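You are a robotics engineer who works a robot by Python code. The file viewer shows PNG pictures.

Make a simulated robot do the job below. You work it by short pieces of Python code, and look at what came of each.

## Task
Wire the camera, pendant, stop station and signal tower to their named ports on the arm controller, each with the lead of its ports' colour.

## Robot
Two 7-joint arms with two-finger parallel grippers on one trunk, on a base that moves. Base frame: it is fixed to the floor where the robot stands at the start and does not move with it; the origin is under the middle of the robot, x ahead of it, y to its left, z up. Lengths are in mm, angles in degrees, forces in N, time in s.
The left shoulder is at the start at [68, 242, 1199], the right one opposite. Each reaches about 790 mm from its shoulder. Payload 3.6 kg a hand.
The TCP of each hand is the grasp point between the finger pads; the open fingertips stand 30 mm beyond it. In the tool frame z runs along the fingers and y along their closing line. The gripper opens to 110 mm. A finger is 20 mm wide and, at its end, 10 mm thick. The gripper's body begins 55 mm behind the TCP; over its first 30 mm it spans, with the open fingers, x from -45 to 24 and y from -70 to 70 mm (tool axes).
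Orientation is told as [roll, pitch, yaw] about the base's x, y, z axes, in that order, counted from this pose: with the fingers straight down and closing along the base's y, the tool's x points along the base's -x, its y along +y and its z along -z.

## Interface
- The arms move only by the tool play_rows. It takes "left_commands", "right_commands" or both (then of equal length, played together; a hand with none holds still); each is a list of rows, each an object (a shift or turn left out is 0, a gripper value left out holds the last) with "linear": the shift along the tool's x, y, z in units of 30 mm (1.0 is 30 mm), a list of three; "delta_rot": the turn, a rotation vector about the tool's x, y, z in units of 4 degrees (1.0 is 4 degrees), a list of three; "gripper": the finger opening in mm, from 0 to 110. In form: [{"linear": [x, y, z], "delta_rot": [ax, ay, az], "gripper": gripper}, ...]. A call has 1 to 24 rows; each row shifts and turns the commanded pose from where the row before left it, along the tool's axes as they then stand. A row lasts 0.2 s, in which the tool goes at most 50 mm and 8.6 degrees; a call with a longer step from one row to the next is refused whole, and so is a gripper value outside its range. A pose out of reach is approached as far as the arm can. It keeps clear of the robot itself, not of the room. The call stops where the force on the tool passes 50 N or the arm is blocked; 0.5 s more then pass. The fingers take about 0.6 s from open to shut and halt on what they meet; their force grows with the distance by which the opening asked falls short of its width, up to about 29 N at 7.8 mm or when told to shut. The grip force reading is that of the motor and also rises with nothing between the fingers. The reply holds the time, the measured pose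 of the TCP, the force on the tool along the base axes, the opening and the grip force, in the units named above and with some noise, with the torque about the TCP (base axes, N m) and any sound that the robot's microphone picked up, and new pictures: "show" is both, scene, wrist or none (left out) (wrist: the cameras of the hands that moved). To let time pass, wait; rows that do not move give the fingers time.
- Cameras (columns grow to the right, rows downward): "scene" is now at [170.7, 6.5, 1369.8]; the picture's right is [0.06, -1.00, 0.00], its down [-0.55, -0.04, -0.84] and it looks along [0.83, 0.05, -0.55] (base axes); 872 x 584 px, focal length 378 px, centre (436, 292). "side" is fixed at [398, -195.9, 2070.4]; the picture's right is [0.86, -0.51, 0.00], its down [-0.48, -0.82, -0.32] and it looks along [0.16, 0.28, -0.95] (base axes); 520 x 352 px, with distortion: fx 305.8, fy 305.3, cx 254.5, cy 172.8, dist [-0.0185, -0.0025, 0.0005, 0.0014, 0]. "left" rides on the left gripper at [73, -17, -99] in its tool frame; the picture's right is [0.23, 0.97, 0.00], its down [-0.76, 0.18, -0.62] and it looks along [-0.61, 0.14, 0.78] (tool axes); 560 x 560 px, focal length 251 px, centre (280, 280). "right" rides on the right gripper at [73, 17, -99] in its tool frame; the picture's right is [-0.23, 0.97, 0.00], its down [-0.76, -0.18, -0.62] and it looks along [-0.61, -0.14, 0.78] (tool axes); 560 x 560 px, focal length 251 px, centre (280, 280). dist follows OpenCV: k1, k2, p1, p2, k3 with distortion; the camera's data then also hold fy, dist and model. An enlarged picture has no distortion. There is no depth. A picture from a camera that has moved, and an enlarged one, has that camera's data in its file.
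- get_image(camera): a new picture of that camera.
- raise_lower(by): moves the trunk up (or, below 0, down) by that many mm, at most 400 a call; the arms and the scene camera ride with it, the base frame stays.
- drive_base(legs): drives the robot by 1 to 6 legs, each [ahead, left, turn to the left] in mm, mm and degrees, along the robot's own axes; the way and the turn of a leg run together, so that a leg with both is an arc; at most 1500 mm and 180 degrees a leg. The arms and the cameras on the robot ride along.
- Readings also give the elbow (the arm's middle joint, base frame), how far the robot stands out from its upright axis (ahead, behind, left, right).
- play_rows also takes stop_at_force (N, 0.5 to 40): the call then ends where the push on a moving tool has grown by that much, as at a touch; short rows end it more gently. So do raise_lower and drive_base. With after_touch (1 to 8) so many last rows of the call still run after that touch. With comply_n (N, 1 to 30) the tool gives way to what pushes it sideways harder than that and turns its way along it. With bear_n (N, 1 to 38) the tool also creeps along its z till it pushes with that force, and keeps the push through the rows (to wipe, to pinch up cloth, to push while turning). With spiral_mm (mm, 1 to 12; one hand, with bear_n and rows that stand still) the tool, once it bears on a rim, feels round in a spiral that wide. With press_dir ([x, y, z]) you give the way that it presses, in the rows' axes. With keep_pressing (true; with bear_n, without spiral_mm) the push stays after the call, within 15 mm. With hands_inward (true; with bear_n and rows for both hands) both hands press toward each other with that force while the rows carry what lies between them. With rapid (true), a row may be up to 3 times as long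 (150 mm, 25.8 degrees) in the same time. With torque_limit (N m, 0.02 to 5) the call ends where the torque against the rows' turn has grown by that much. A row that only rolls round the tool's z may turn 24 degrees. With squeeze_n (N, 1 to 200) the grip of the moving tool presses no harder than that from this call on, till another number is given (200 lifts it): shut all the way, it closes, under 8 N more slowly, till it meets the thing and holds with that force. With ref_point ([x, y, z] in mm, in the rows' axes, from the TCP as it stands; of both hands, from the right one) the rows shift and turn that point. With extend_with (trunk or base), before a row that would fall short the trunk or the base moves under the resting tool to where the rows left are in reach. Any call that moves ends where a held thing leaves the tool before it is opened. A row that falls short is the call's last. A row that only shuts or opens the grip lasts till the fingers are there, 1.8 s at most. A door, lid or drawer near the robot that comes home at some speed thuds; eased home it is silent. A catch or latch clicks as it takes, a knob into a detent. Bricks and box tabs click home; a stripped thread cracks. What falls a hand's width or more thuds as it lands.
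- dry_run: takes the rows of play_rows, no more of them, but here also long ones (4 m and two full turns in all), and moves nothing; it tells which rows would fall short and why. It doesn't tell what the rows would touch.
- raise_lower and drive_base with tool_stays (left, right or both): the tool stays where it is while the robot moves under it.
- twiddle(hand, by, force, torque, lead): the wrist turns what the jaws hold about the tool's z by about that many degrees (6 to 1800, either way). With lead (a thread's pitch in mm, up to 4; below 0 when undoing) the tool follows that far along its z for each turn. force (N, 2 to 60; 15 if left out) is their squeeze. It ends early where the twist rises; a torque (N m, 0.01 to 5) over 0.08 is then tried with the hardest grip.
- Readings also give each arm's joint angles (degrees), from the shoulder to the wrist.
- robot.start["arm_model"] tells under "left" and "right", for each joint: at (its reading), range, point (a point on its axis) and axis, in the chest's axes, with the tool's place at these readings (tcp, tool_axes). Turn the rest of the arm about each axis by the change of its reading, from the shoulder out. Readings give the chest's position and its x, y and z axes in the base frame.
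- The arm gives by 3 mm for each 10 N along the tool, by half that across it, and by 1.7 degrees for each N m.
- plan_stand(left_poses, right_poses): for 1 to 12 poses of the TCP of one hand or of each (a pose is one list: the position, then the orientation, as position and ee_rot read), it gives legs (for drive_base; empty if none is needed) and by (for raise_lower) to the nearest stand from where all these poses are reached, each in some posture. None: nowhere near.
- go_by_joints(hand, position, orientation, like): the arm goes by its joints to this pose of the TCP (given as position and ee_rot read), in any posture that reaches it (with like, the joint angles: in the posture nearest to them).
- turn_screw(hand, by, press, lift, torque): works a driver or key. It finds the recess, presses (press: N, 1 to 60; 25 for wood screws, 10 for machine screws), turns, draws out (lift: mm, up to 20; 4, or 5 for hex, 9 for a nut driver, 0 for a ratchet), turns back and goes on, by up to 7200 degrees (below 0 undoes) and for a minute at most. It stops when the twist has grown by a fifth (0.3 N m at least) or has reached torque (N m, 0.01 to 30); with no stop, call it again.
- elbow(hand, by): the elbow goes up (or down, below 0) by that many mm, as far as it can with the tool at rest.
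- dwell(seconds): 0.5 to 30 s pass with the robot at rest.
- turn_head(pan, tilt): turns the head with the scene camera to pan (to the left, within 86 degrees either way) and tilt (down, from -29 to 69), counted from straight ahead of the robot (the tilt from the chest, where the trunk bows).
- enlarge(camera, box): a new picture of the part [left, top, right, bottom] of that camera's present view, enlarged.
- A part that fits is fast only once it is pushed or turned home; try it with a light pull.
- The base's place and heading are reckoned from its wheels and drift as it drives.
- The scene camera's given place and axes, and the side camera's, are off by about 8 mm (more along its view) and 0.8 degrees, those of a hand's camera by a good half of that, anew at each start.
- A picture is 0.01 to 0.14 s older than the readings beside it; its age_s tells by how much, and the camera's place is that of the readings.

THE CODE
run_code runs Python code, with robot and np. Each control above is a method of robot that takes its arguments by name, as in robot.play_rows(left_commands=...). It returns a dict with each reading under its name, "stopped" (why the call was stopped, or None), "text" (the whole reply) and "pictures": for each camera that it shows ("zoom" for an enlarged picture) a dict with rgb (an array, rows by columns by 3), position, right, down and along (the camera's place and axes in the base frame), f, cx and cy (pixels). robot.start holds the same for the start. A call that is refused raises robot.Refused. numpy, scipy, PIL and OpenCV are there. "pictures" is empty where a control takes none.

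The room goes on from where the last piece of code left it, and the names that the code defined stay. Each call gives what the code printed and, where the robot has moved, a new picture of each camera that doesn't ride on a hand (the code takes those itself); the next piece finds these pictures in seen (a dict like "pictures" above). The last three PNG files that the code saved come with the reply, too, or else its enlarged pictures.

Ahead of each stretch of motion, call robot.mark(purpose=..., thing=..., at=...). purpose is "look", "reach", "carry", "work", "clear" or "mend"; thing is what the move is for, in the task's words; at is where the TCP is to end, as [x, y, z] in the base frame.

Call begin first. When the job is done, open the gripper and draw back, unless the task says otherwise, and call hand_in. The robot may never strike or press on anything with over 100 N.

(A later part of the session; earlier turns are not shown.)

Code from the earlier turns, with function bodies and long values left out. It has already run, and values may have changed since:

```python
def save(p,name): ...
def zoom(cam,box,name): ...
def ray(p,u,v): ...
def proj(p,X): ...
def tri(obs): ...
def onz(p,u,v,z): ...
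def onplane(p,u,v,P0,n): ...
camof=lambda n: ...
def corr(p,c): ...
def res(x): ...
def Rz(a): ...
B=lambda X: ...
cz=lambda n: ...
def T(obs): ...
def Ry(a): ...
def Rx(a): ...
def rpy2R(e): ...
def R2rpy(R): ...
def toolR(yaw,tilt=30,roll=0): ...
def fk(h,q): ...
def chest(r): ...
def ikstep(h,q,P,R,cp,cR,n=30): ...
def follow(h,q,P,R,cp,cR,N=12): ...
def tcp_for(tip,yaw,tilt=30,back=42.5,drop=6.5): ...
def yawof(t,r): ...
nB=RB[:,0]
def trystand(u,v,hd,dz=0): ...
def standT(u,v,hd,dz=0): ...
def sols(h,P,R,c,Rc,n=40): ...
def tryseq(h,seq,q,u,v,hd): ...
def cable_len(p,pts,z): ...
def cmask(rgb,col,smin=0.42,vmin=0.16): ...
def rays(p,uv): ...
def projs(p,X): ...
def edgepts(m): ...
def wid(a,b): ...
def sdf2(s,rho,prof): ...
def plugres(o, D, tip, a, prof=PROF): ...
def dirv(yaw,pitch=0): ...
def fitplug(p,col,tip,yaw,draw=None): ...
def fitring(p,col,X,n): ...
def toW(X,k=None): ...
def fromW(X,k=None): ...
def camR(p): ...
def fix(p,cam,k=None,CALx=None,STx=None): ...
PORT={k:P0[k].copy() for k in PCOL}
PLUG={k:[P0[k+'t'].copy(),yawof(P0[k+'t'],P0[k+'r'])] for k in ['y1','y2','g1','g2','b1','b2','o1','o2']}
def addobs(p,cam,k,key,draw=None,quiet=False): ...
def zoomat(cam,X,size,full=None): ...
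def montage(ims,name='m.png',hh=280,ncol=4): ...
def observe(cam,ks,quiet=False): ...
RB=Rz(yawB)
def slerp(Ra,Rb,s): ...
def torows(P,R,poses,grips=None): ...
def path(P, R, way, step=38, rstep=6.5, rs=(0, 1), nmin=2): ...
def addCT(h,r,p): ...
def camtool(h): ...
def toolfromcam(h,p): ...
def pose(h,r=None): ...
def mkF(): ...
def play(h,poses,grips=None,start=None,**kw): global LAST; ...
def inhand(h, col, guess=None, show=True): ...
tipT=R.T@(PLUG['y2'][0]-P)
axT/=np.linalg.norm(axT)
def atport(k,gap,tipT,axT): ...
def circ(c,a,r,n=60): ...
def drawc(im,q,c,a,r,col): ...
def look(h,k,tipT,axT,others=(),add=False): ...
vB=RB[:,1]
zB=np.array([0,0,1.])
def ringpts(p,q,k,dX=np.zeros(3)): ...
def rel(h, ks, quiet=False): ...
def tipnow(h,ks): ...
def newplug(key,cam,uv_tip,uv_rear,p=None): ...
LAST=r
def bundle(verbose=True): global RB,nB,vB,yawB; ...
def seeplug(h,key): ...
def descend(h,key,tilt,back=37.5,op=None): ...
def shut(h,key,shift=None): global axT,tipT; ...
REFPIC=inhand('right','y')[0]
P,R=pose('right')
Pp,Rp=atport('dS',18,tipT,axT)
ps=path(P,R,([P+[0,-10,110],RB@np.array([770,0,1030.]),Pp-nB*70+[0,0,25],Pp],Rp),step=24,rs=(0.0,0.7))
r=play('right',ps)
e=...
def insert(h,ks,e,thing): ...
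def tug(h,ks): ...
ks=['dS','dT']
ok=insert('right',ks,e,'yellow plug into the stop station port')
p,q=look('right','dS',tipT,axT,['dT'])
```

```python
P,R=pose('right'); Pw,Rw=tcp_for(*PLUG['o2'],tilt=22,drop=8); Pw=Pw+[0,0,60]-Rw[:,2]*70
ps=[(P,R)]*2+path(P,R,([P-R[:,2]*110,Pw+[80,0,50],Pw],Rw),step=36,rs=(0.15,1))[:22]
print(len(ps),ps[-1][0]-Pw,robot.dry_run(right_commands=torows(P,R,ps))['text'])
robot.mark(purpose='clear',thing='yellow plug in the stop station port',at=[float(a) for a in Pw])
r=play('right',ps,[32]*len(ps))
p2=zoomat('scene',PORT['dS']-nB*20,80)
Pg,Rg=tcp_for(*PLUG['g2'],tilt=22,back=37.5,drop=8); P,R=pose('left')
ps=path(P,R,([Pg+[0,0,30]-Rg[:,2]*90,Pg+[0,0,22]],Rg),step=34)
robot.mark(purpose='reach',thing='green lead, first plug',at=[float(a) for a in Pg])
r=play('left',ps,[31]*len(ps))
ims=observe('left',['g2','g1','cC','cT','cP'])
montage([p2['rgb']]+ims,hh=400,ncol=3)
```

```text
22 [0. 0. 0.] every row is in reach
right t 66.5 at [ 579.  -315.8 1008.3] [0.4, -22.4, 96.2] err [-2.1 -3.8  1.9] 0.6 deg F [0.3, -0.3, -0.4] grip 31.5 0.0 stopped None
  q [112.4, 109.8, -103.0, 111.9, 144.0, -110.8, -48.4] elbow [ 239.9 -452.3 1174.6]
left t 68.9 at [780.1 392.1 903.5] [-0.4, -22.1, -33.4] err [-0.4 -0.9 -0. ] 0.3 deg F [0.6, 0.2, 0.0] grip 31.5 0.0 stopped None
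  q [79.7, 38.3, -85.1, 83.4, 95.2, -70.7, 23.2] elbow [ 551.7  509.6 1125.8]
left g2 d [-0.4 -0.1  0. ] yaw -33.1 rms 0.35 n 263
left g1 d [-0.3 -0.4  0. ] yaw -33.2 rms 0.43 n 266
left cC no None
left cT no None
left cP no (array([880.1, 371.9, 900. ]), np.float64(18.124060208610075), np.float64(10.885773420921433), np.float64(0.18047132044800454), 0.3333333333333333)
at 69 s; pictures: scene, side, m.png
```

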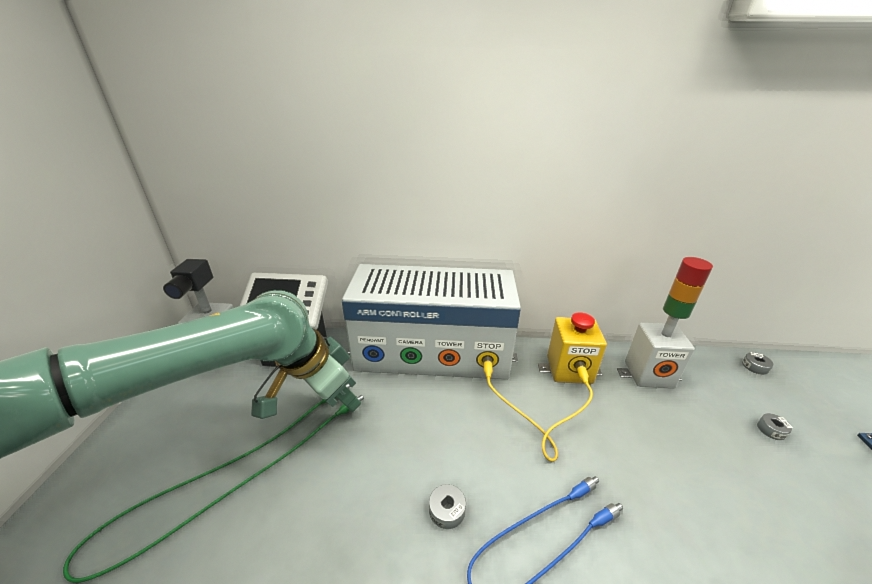

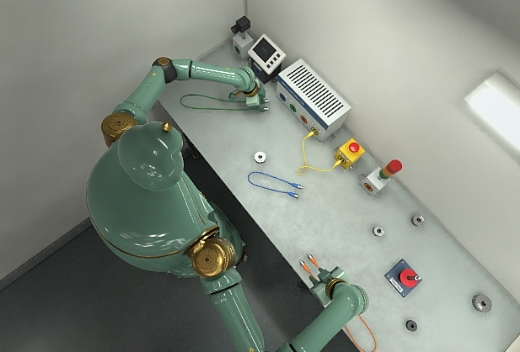

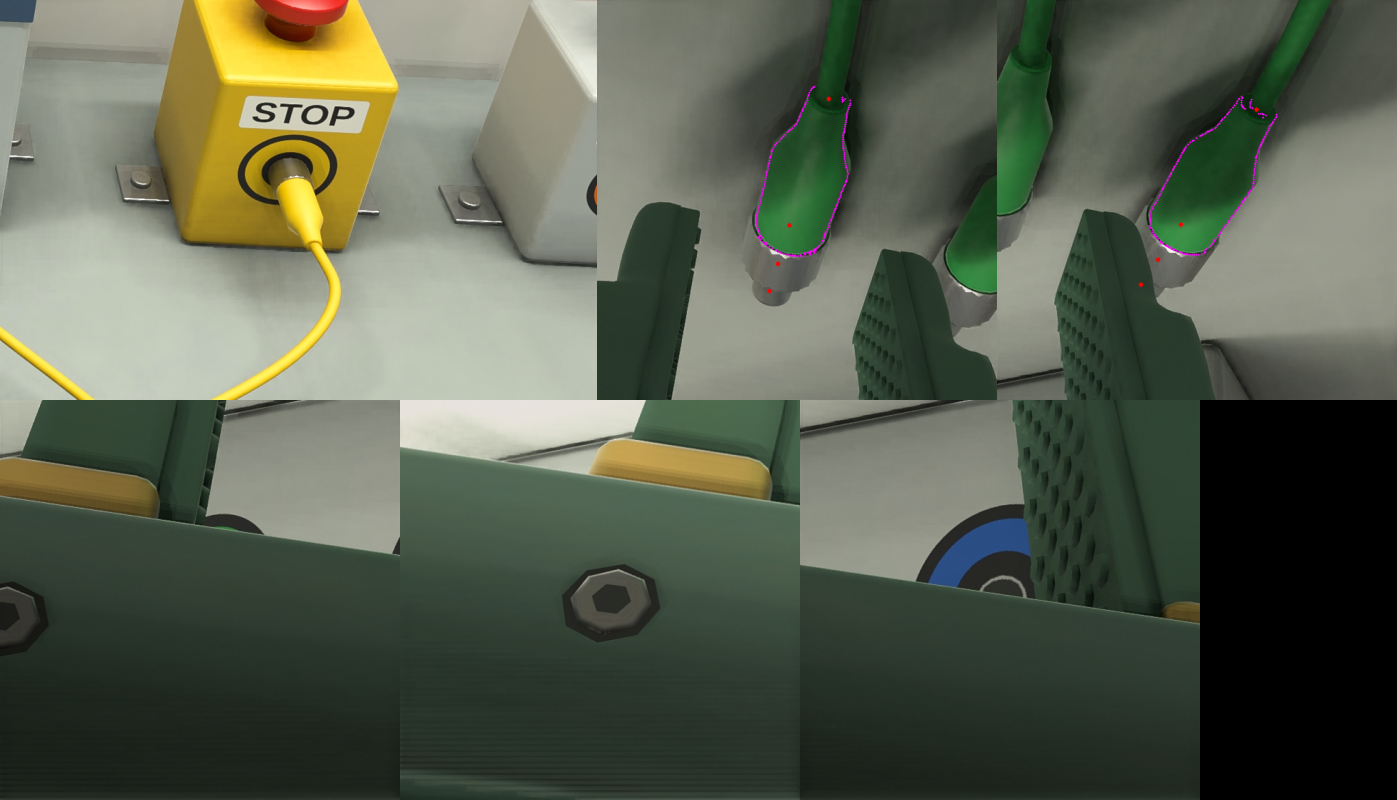

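```python
descend('left','g2',22)
```

```text
g2 seen [812.9 371.3 858. ] yaw -33.3 rms 0.33 n 275 model [array([813.5, 371.3, 858. ]), np.float64(-33.40329956968845)]
left t 71.2 at [781.2 393.5 882.2] [0.1, -21.8, -33.4] err [1.2 0.5 3.2] 0.2 deg F [1.6, 0.5, 1.3] grip 31.1 0.1 stopped stopped in row 8 (left hand): the force on the tool changed by as much as was asked; the commanded pose now lies on the row's line, as far along as the tool got
  q [77.6, 37.1, -85.3, 81.1, 93.0, -68.7, 21.8] elbow [ 554.3  502.9 1110.9]
   ["stopped in row 8 (left hand): the force on the tool changed by as much as was asked; the commanded pose now lies on the row's line, as far along as the tool got"]
g2 seen [813.3 372.4 858. ] yaw -32.4 rms 0.45 n 178 model [array([813.5, 371.3, 858. ]), np.float64(-33.40329956968845)]
corner: behind tip 36.6, left of axis 0.7, z 850.7 reading z 849.6
at 71 s; pictures: scene, side, m.png
```

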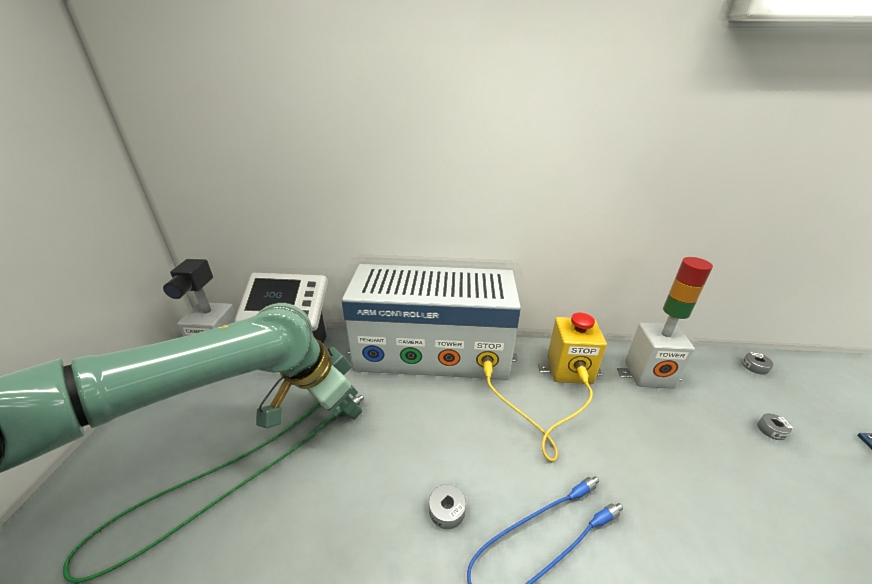

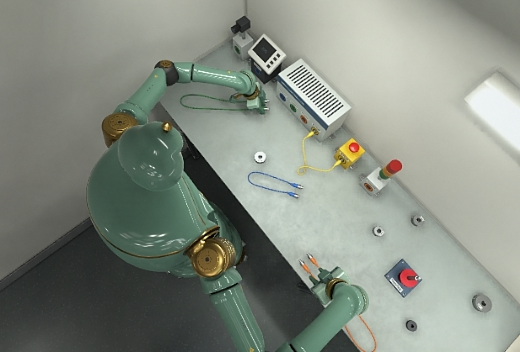

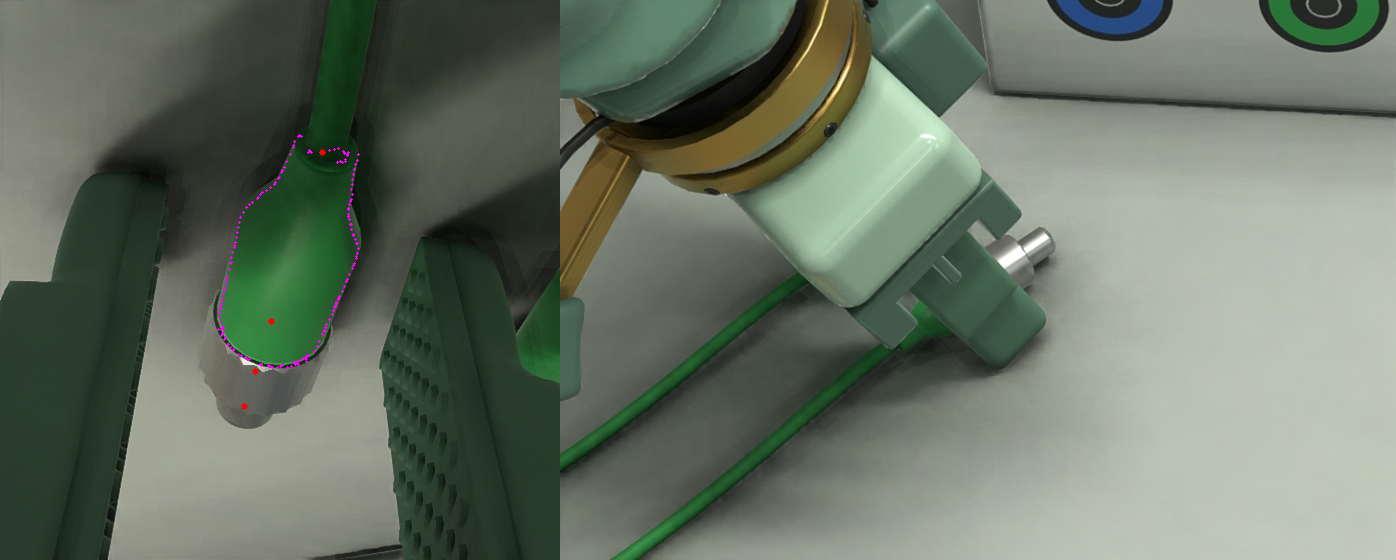

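```python
def shut(h,key):
    global tipT,axT,REFPIC
    P,R=pose(h); dz=(P+R@[10,0,30])[2]-850.0; old=PLUG[key][0].copy()
    PLUG[key][0]=old+[0,0,dz]; t,y,_=seeplug(h,key); PLUG[key][0]=old
    tipT=R.T@(t-P); tipT[1]=0; axT=R.T@dirv(y); axT[1]=0; axT/=np.linalg.norm(axT)
    r=play(h,[(P,R)]*4,[0]*4); print('tipT',tipT,axT.round(3).tolist()); REFPIC=inhand(h,key[0])[0]
    return 13<r[h+'_grip_width']<17
def carry(h,k,ctrl,thing,ks,step=24,rs=(0.1,0.8),gap=18):
    P,R=pose(h); Pp,Rp=atport(k,gap,tipT,axT)
    ps=path(P,R,(ctrl(P,Pp)+[Pp],Rp),step=step,rs=rs)
    d=robot.dry_run(**{h+'_commands':torows(P,R,ps)})['text']; print(len(ps),d)
    if 'every row is in reach' not in d: return None
    robot.mark(purpose='carry',thing=thing,at=[float(a) for a in atport(k,-10,tipT,axT)[0]])
    r=play(h,ps)
    if r['stopped'] is not None: return None
    look(h,k,tipT,axT,ks[1:]); return tipnow(h,ks)
if shut('left','g2'):
    ks=['cC','cT','cP']
    e=carry('left','cC',lambda P,Pp:[P+[0,0,50],Pp-nB*35+[0,0,5]],'green lead to the controller CAMERA port',ks,step=16)
```

```text
g2 seen [812.3 372.5 858.7] yaw -33.0 rms 0.48 n 175 model [array([813.5, 371.3, 858.7]), np.float64(-33.40329956968845)]
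left t 72.3 at [779.4 393.5 880.9] [0.1, -21.8, -33.4] err [-1.8 -0.1 -1.3] 0.2 deg F [-0.6, -0.9, 2.1] grip 14.5 29.0 stopped None
  q [77.6, 37.3, -85.3, 81.3, 93.1, -68.7, 21.9] elbow [ 556.7  503.6 1113.3]
tipT [-26.1   0.   35.9] [-0.928, 0.0, 0.372]
12 every row is in reach
left t 75.2 at [834.2 295.5 925.2] [0.2, -21.9, 8.0] err [-0.8  0.4  1.8] 0.2 deg F [-0.6, 0.0, -0.5] grip 14.5 28.6 stopped None
  q [85.7, 14.5, -89.6, 68.2, 85.9, -84.2, 82.1] elbow [ 606.2  383.5 1139.1]
tip-port (u,v,z) [-18.7   0.5   1.8]
cC seen-model [ 0.   1.2 -0.8] r 18.36 11.17 rms 0.29 cover 0.58
cT seen-model [-0.   0.3 -0.6] r 18.26 10.86 rms 0.04 cover 1.00
cP seen-model [ 0.   2.4 -0.6] r 18.20 10.91 rms 0.04 cover 1.00
rings ['cC', 'cT', 'cP'] shift (u,v,z) [ 2.3 -1.1 -0.6] cost 5.07
tip against cC (in, left, up) [-16.4  -0.6   1.2]
at 75 s; pictures: scene, side, m.png
```

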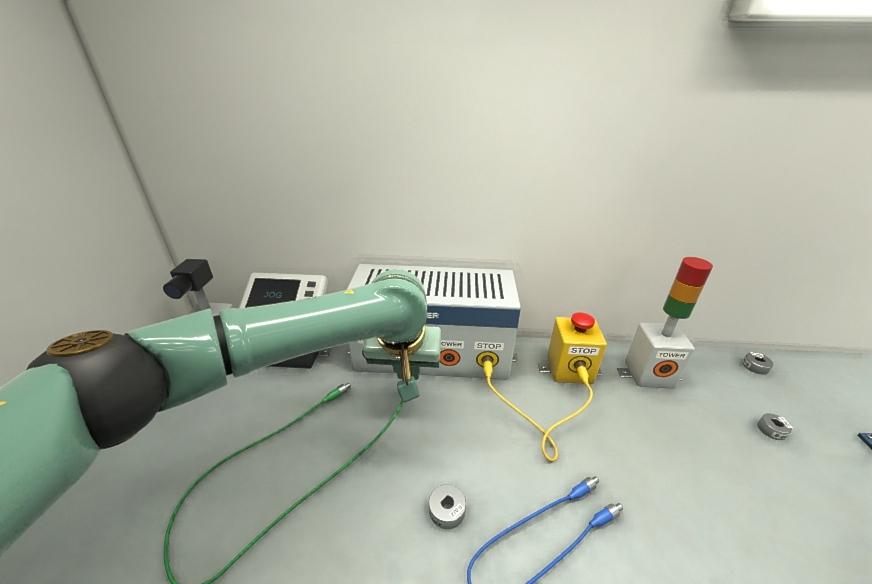

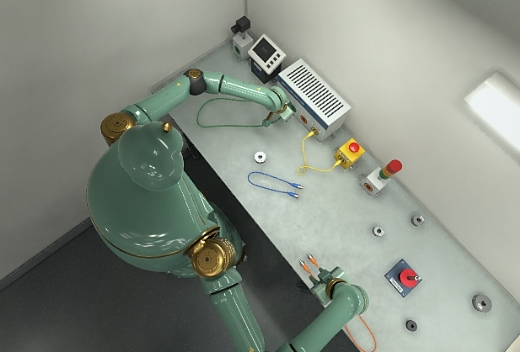

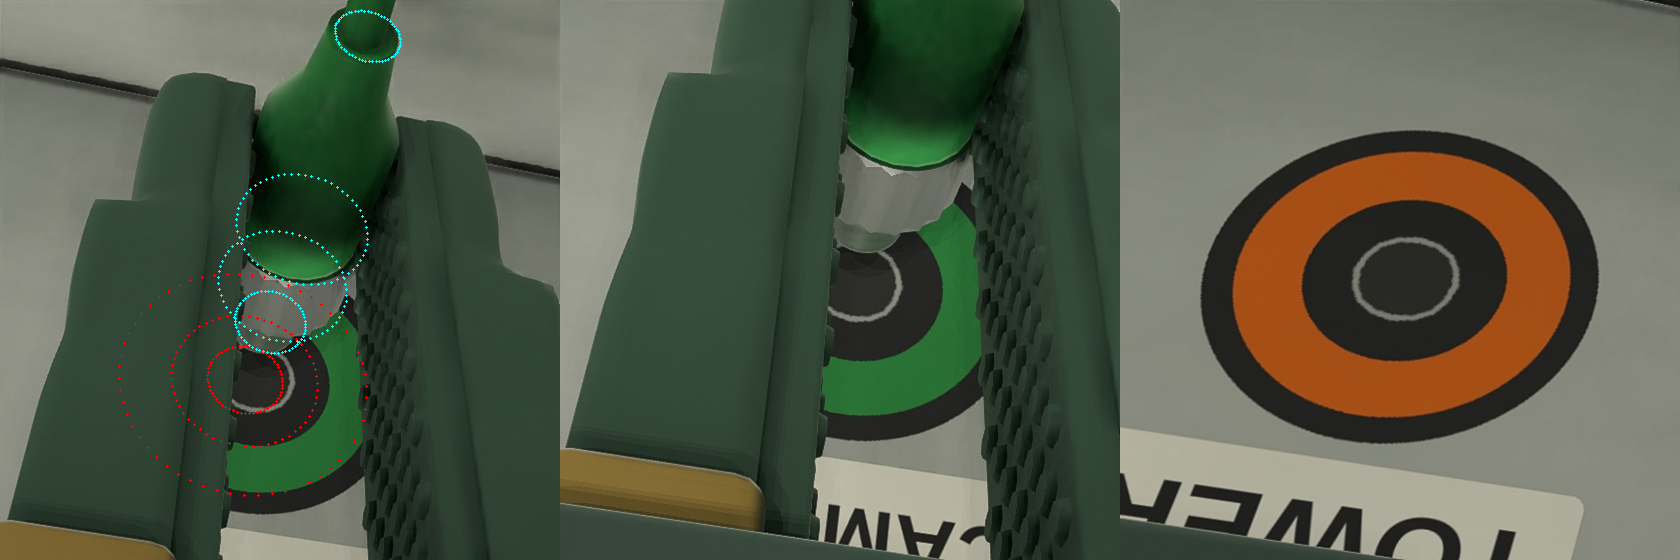

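```python
def tug(h,ks):
    P,R=pose(h); n_=R@axT; F=-(np.array(LAST[h+'_force'])@nB); d=0.39*(max(F,0)+4.5)
    r=play(h,[(P-n_*d*s,R) for s in (0.4,0.75,1,1,1)]); print('F',RB.T@np.array(r[h+'_force']))
    return tipnow(h,ks)
ok=insert('left',ks,e-[0,0,0.4],'green plug into the controller CAMERA port')
if ok: tug('left',ks)
p,q=look('left','cC',tipT,axT,['cT'])
```

```text
left t 77.4 at [856.7 300.1 923.6] [-0.3, -21.7, 8.3] err [-1.6  0.5 -0.9] 0.4 deg F [-1.5, 0.2, -0.8] grip 14.5 29.2 stopped stopped in row 8 (left hand): the force on the tool changed by as much as was asked; the commanded pose now lies on the row's line, as far along as the tool got
  q [85.3, 11.3, -87.9, 59.4, 86.5, -82.1, 75.5] elbow [ 608.1  370.  1137.3]
   ["stopped in row 8 (left hand): the force on the tool changed by as much as was asked; the commanded pose now lies on the row's line, as far along as the tool got"]
F [-1.5  0.4 -0.8]
rings ['cC', 'cT', 'cP'] shift (u,v,z) [ 0.9 -0.8  0.2] cost 18.44
tip against cC (in, left, up) [5.  0.9 0.2]
left t 78.9 at [860.7 300.8 924.6] [-0.2, -21.4, 8.3] err [4.  0.7 1. ] 0.4 deg F [-10.3, 0.4, -1.4] grip 14.5 29.4 stopped None
  q [85.3, 10.0, -87.5, 56.6, 86.9, -82.0, 73.7] elbow [ 610.5  361.  1137.1]
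   ['heard: snap']
F [-10.1   1.9  -1.4]
rings ['cT', 'cP'] shift (u,v,z) [ 1.4 -1.1 -0.6] cost 1.34
tip against cC (in, left, up) [9.5 0.8 0.2]
left t 79.9 at [861.7 300.4 923.5] [-0.2, -22.0, 8.3] err [ 6.6  0.4 -1.1] 0.8 deg F [4.6, 0.2, -1.9] grip 14.5 29.6 stopped None
  q [85.2, 10.8, -87.7, 58.5, 85.9, -81.7, 75.0] elbow [ 606.7  367.  1136.4]
F [ 4.6 -0.5 -1.9]
rings ['cT', 'cP'] shift (u,v,z) [ 0.2 -0.5  0. ] cost 2.52
tip against cC (in, left, up) [9.5 0.8 0.2]
tip-port (u,v,z) [9.3 1.3 0.2]
cC seen-model [0.  2.  7.9] r 15.42 10.03 rms 0.54 cover 0.62
cT seen-model [-0.   0.4 -0.1] r 18.00 10.72 rms 0.04 cover 1.00
at 80 s; pictures: scene, side, m.png
```

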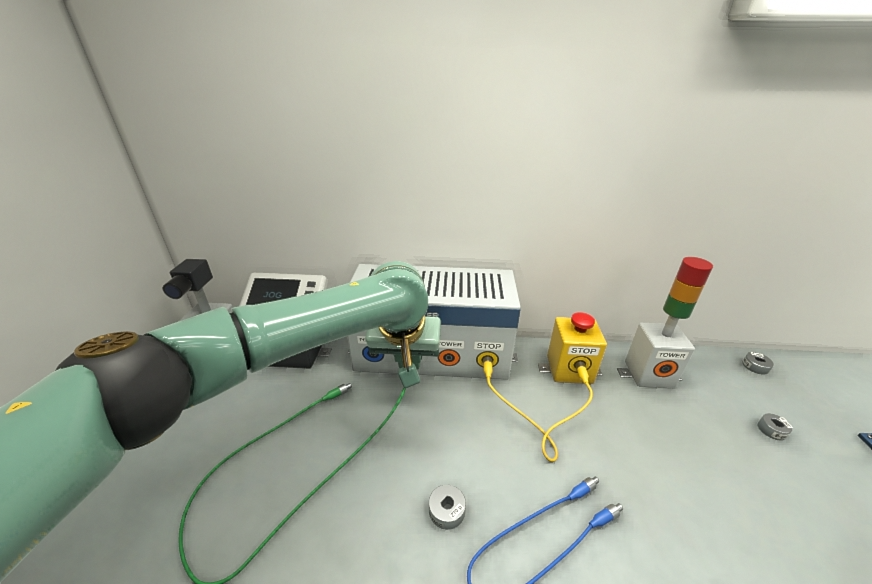

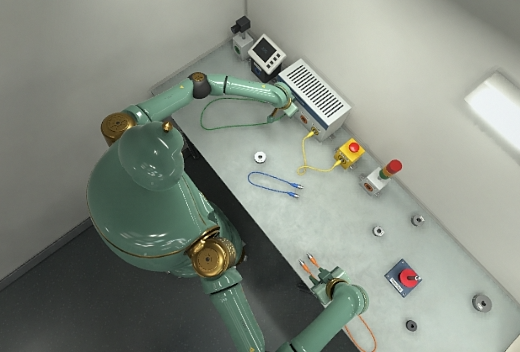

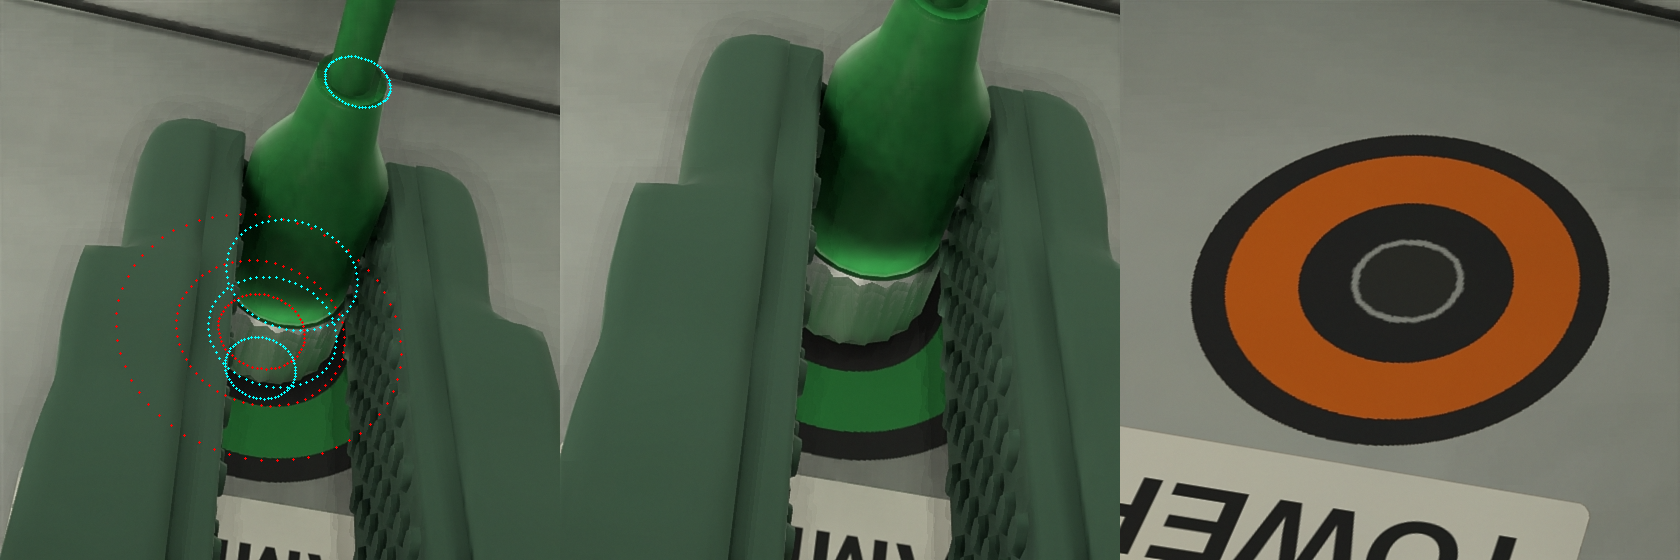

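```python
dr=newplug('g3','scene',(351,385),(323,400))
def boxpts(x0,x1,y0,y1,z0,z1,n=4): return np.array([[x,y,z] for x in np.linspace(x0,x1,n) for y in np.linspace(y0,y1,2*n) for z in np.linspace(z0,z1,n)])
HP=np.r_[boxpts(-10,10,-28,28,-55,30),boxpts(-24,24,-62,62,-110,-55),boxpts(-46,-24,-22,22,-112,-66),boxpts(-46,46,-46,46,-200,-115),boxpts(70,110,-38,38,-125,-85)]
BOX=dict(ctrl=(921,1060,-12,290,850,1018),pend=(919,1040,345,492,945,1015),pendb=(924,1020,368,468,850,960),cam=(924,990,536,601,850,945),lens=(906,1000,545,592,1008,1058),stop=(924,995,-166,-96,850,985),tower=(924,995,-316,-246,850,945),lamp=(934,980,-304,-257,960,1110),wall=(0,1200,688,900,0,2000),weight=(650,695,78,122,850,874))
def room(ps):
    out={}
    for P,R in ps:
        X=(P+HP@R.T)@RB
        for k,b in BOX.items():
            lo,hi=np.array(b[::2]),np.array(b[1::2]); d=np.linalg.norm(np.maximum(0,np.maximum(lo-X,X-hi)),axis=1).min(); out[k]=min(out.get(k,1e9),d)
    return {k:round(float(v)) for k,v in out.items() if v<60}
Pg,Rg=tcp_for(*PLUG['g3'],tilt=27,back=37.5,drop=8); P,R=pose('left')
ps=[(P,R)]*2+path(P,R,([P-R[:,2]*55-nB*15,Pg+[0,0,95]-nB*15,Pg+[0,0,22]],Rg),step=20,rs=(0.25,0.9))
print(len(ps),room(ps),room([(Pg,Rg)]),robot.dry_run(left_commands=torows(P,R,ps))['text']); print(np.array([B(a) for a,_ in ps]).round(0))
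montage(dr,hh=400)
```

```text
g3 [834.8 402.6 858. ] (array([834. , 402.2, 858. ]), np.float64(-41.2110373400129), np.float64(0.32934510663267064), np.int64(389))
17 {'ctrl': 5, 'pend': 19, 'pendb': 28} {'ctrl': 38, 'pend': 20, 'pendb': 27} every row is in reach
[[896. 175. 923.]
 [896. 175. 923.]
 [890. 176. 931.]
 [884. 180. 939.]
 [878. 187. 946.]
 [872. 196. 952.]
 [867. 208. 956.]
 [862. 222. 959.]
 [858. 237. 960.]
 [854. 253. 959.]
 [852. 269. 955.]
 [850. 282. 949.]
 [850. 294. 942.]
 [851. 303. 932.]
 [852. 308. 923.]
 [853. 311. 913.]
 [855. 312. 903.]]
at 80 s; pictures: scene, side, m.png
```

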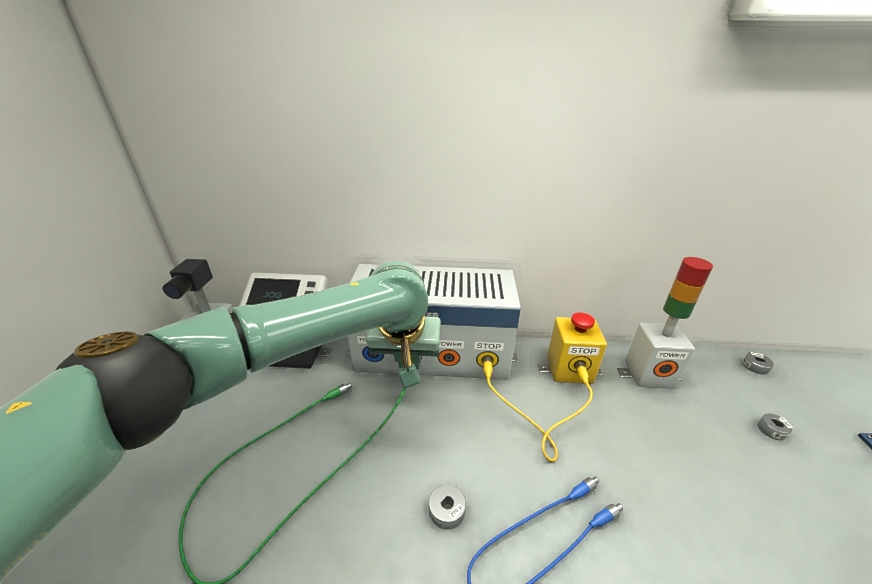

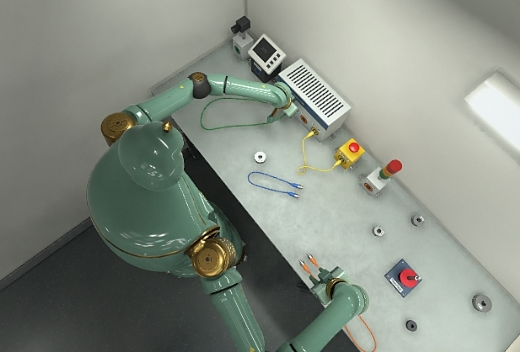

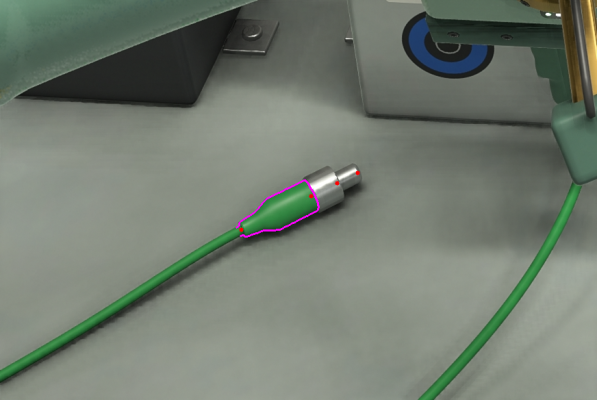

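```python
def leave(P,R): return [(P,R)]*2+[(P-R[:,2]*d,R) for d in (8,22)]
P1=P-R[:,2]*22
ps=leave(P,R)+path(P1,R,([P1-R[:,2]*35-nB*15,Pg+[0,0,95]-nB*15,Pg+[0,0,22]],Rg),step=22,rs=(0.15,0.9))
print(room(ps[4:]))
robot.mark(purpose='reach',thing='green lead, second plug (after letting go of the first)',at=[float(a) for a in Pg])
r=play('left',ps,[32]*len(ps))
if r['stopped'] is None: descend('left','g3',27)
```

```text
{'ctrl': 20, 'pend': 19, 'pendb': 28}
left t 84.8 at [799.2 428.7 906.6] [-0.2, -27.0, -41.3] err [-3.  -1.4  3.3] 0.2 deg F [0.3, -0.9, -0.8] grip 32.1 0.1 stopped None
  q [73.9, 39.4, -74.6, 75.2, 100.3, -70.0, 0.8] elbow [ 541.6  513.1 1103.6]
g3 seen [835.7 400.5 858. ] yaw -41.1 rms 0.30 n 242 model [array([834. , 402.2, 858. ]), np.float64(-41.2110373400129)]
left t 86.8 at [803.9 428.3 881.8] [0.0, -27.1, -41.2] err [-0.1  0.   3. ] 0.1 deg F [0.6, 0.8, 0.9] grip 32.8 0.0 stopped stopped in row 6 (left hand): the force on the tool changed by as much as was asked; the commanded pose now lies on the row's line, as far along as the tool got
  q [71.8, 37.3, -74.4, 71.4, 98.8, -67.5, -2.3] elbow [ 545.4  503.6 1094.7]
   ["stopped in row 6 (left hand): the force on the tool changed by as much as was asked; the commanded pose now lies on the row's line, as far along as the tool got"]
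g3 seen [834.7 401.9 858. ] yaw -40.0 rms 0.39 n 255 model [array([834. , 402.2, 858. ]), np.float64(-41.2110373400129)]
corner: behind tip 35.8, left of axis 0.3, z 850.5 reading z 849.1
at 87 s; pictures: scene, side, m.png
```

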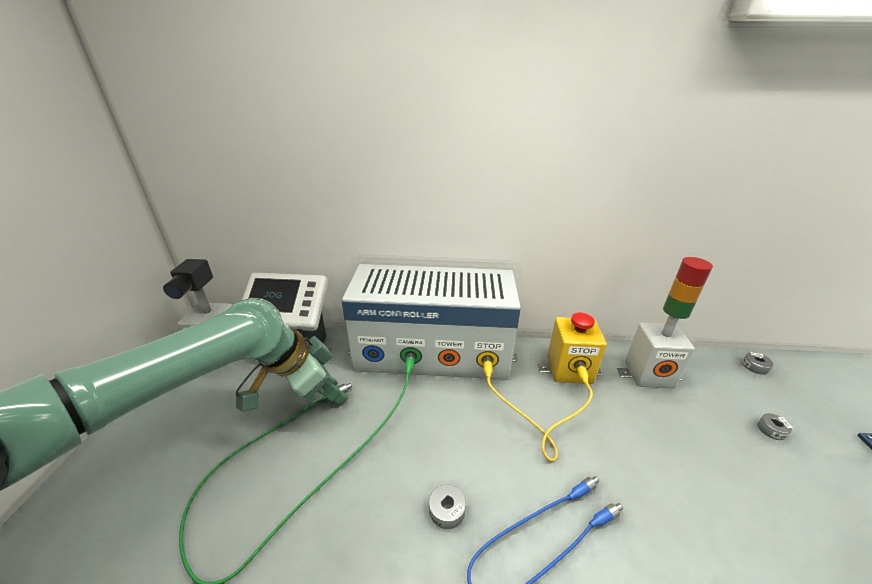

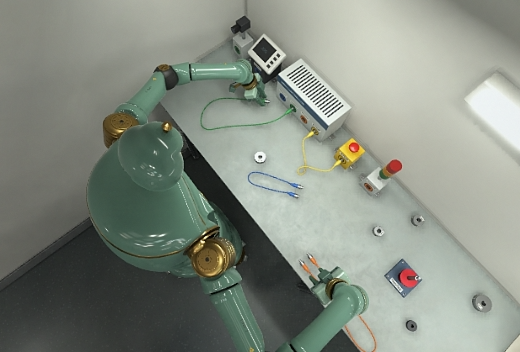

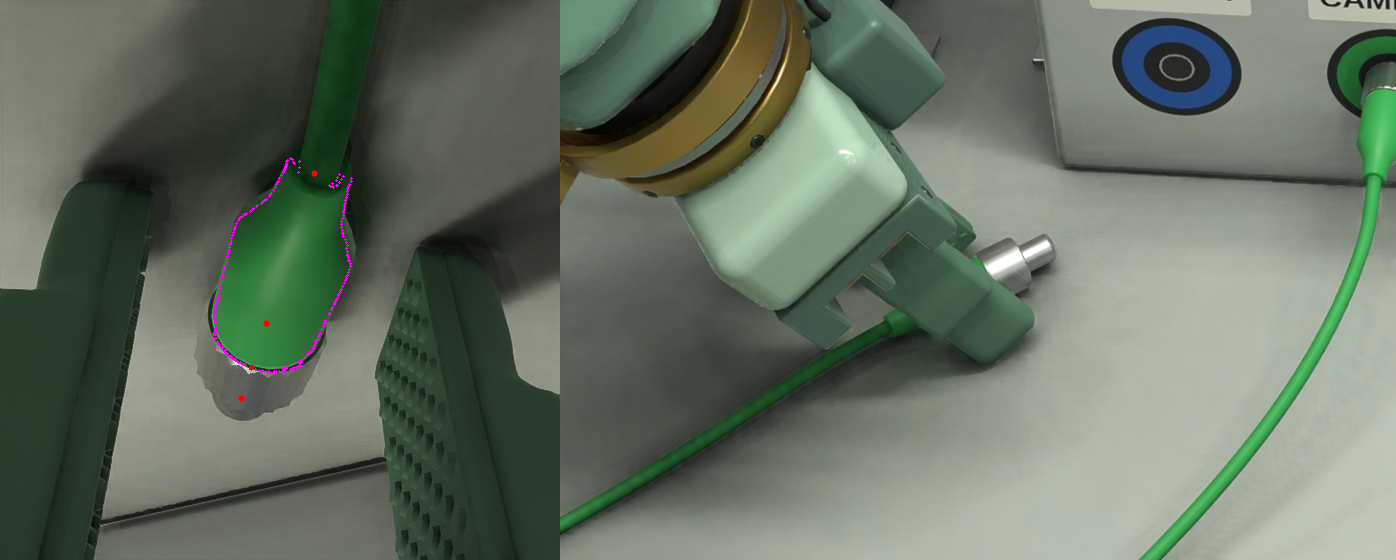

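```python
ok=shut('left','g3')
P,R=pose('left'); Pp,Rp=atport('dC',18,tipT,axT)
ctrl=lambda P,Pp:[P+[0,0,70]-nB*35,Pp-nB*85+[0,0,15]-vB*30,Pp-nB*35]
ps=path(P,R,(ctrl(P,Pp)+[Pp],Rp),step=24,rs=(0.05,0.7))
print(room(ps),room([atport('dC',-10,tipT,axT)]))
c,Rc=chest(LAST); q=LAST['left_joint angles']
for Pn,Rn in ps+[atport('dC',-10,tipT,axT)]:
    q,e_=ikstep('left',q,Pn,Rn,c,Rc); print(B(Pn).round(0),B(c+Rc@fk('left',q)[2][3]).round(0),round(e_,1))
save(REFPIC,'t.png')
```

```text
g3 seen [834.9 403.1 858.5] yaw -38.7 rms 0.42 n 189 model [array([834. , 402.2, 858.5]), np.float64(-41.2110373400129)]
left t 88.0 at [804.  428.2 881.8] [0.0, -27.2, -41.3] err [ 0.1 -0.1 -0. ] 0.1 deg F [-0.5, 0.1, 1.8] grip 14.1 28.8 stopped None
  q [71.8, 37.3, -74.3, 71.3, 98.8, -67.5, -2.4] elbow [ 545.4  503.6 1094.7]
tipT [-25.    0.   38.8] [-0.891, 0.0, 0.453]
{'ctrl': 42, 'pend': 24, 'pendb': 32, 'cam': 35, 'lens': 29, 'wall': 57} {'pend': 32, 'pendb': 56, 'cam': 7, 'lens': 5, 'wall': 57}
[850. 313. 894.] [ 541.  513. 1100.] 0.0
[844. 320. 904.] [ 534.  525. 1106.] 0.0
[837. 332. 912.] [ 526.  537. 1112.] 0.0
[832. 347. 918.] [ 517.  549. 1117.] 0.0
[827. 364. 924.] [ 507.  559. 1122.] 0.0
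[822. 383. 928.] [ 497.  570. 1126.] 0.0
[818. 405. 931.] [ 487.  579. 1131.] 0.0
[815. 427. 932.] [ 478.  586. 1134.] 0.0
[814. 450. 933.] [ 470.  592. 1138.] 0.0
[814. 472. 933.] [ 465.  597. 1140.] 0.0
[815. 494. 933.] [ 461.  599. 1141.] 0.0
[818. 514. 931.] [ 459.  601. 1142.] 0.0
[823. 532. 930.] [ 459.  601. 1142.] 0.0
[830. 547. 928.] [ 462.  598. 1140.] 0.0
[840. 559. 926.] [ 470.  593. 1138.] 0.0
[853. 566. 924.] [ 481.  585. 1136.] 0.0
[866. 569. 923.] [ 493.  575. 1133.] 0.0
[894. 569. 923.] [ 522.  549. 1131.] 0.1
at 88 s; pictures: scene, side, t.png
```

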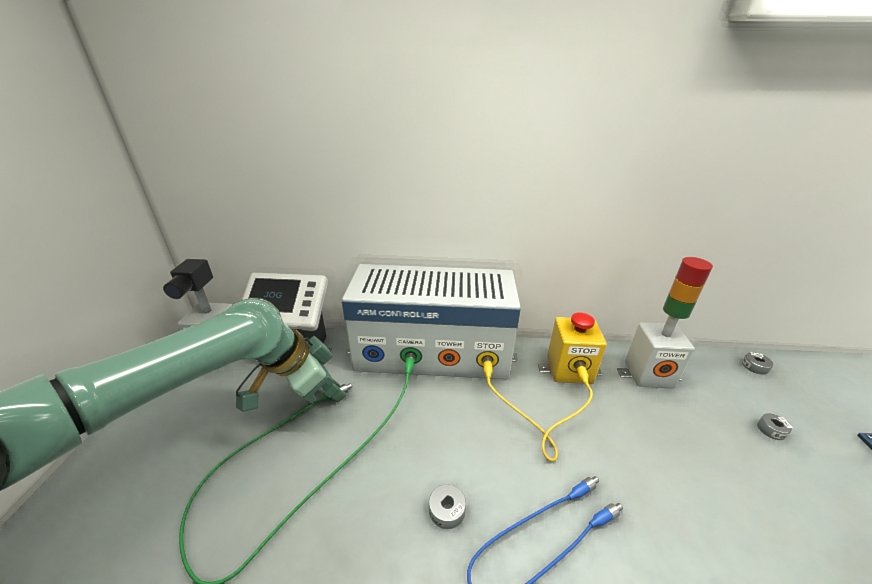

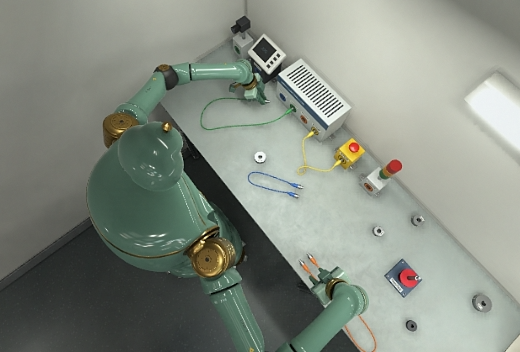

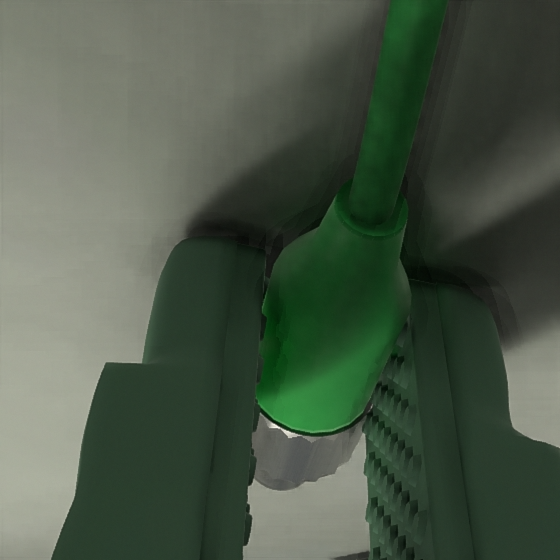

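```python
ctrl=lambda P,Pp:[P+[0,0,70]-nB*12,Pp-nB*12+[0,0,10]-vB*110,Pp-nB*18]
ps=path(P,R,(ctrl(P,Pp)+[Pp],Rp),step=22,rs=(0.03,0.55))
print(len(ps),room(ps)); q=LAST['left_joint angles']; vm=0
for Pn,Rn in ps:
    q,e_=ikstep('left',q,Pn,Rn,c,Rc); vm=max(vm,B(c+Rc@fk('left',q)[2][3])[1])
print(vm)
ks=['dC','dP']
if vm<585 and min(room(ps).values())>14:
    e=carry('left','dC',ctrl,'green lead to the camera port',ks,step=22,rs=(0.03,0.55))
```

```text
19 {'ctrl': 38, 'pend': 20, 'pendb': 28, 'cam': 35, 'lens': 29, 'wall': 57}
581.489645777639
19 every row is in reach
left t 92.3 at [775.5 687.4 923. ] [0.0, -26.7, 8.2] err [-1.2  1.8 -0.2] 0.2 deg F [0.2, 0.1, 0.1] grip 14.1 29.1 stopped None
  q [74.4, 54.3, -72.0, 62.6, 93.4, -66.2, 25.6] elbow [ 492.5  573.7 1132. ]
tip-port (u,v,z) [-19.    1.9  -0.3]
dC seen-model [0.  1.3 0.3] r 17.99 11.01 rms 0.36 cover 0.54
dP seen-model [0.  1.1 0.2] r 17.99 10.82 rms 0.05 cover 1.00
rings ['dC', 'dP'] shift (u,v,z) [ 0.5 -1.4 -0.5] cost 2.39
tip against dC (in, left, up) [-18.6   0.5  -0.8]
at 92 s; pictures: scene, side, m.png
```

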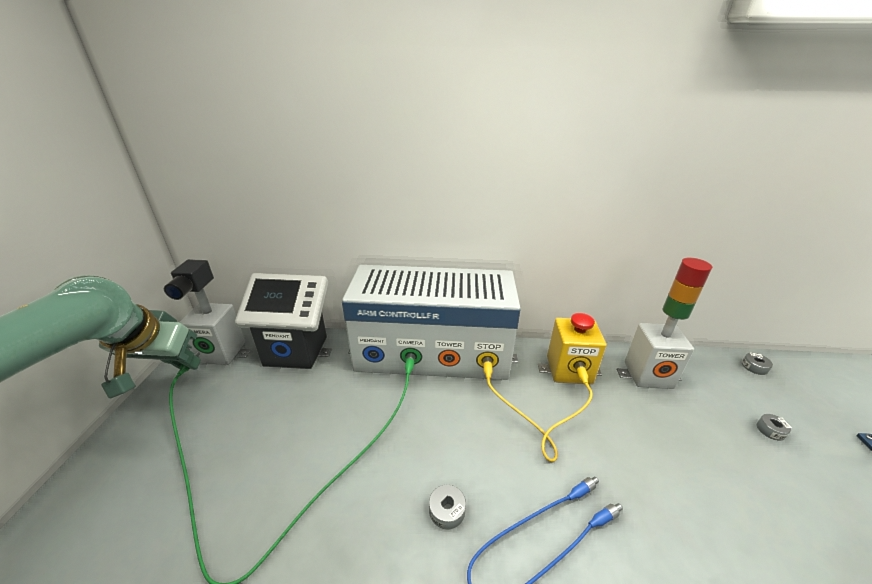

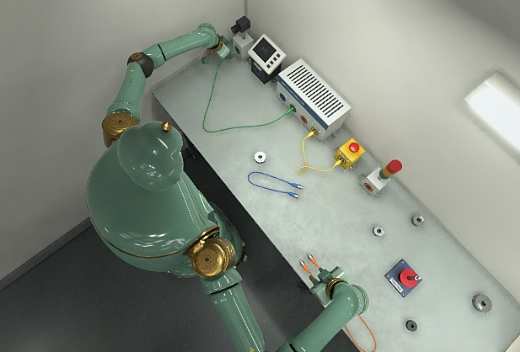

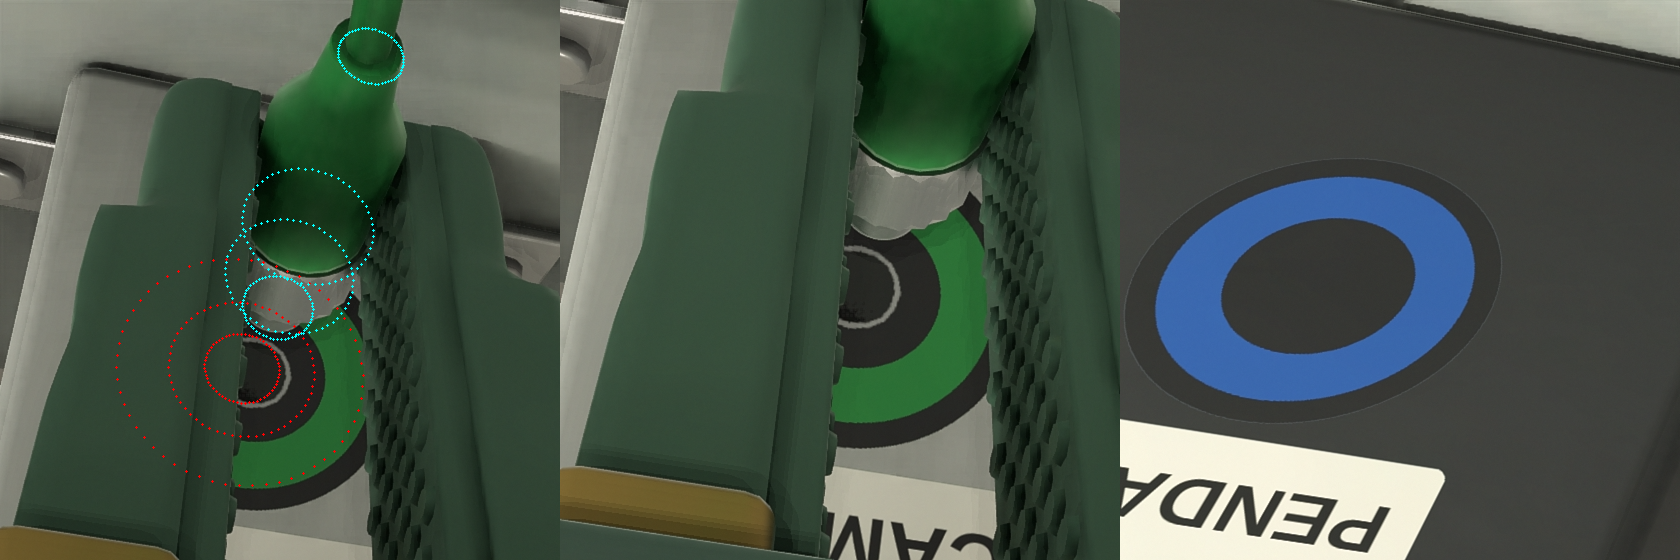

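```python
p,q,Pt,Rt=inhand('left','g')
ims=[]
for pp in (REFPIC,p):
    Pt,Rt=toolfromcam('left',pp); q=fix(pp,'left'); im=np.ascontiguousarray((np.clip(pp['rgb']/255.,0,1)**0.6*255).astype(np.uint8))
    tip=Pt+Rt@(tipT-axT*2.2); ax=Rt@axT
    for s_,r_ in [(1,4.7),(10,8.15),(22.5,7.8),(54.5,3.2)]: drawc(im,q,tip-ax*s_,ax,r_,(255,0,255))
    ims.append(im)
p2=zoomat('scene',PORT['dC']-nB*30+[0,0,40],120); q2=fix(p2,'scene'); im=np.ascontiguousarray(p2['rgb']).copy()
tip=PORT['dC']+RB@e-nB*2.2
for s_,r_ in [(1,4.7),(10,8.15),(54.5,3.2)]: drawc(im,q2,tip-nB*s_,nB,r_,(255,0,255))
montage(ims+[im],hh=560,ncol=2)
```

```text
at 92 s; pictures: m.png
```

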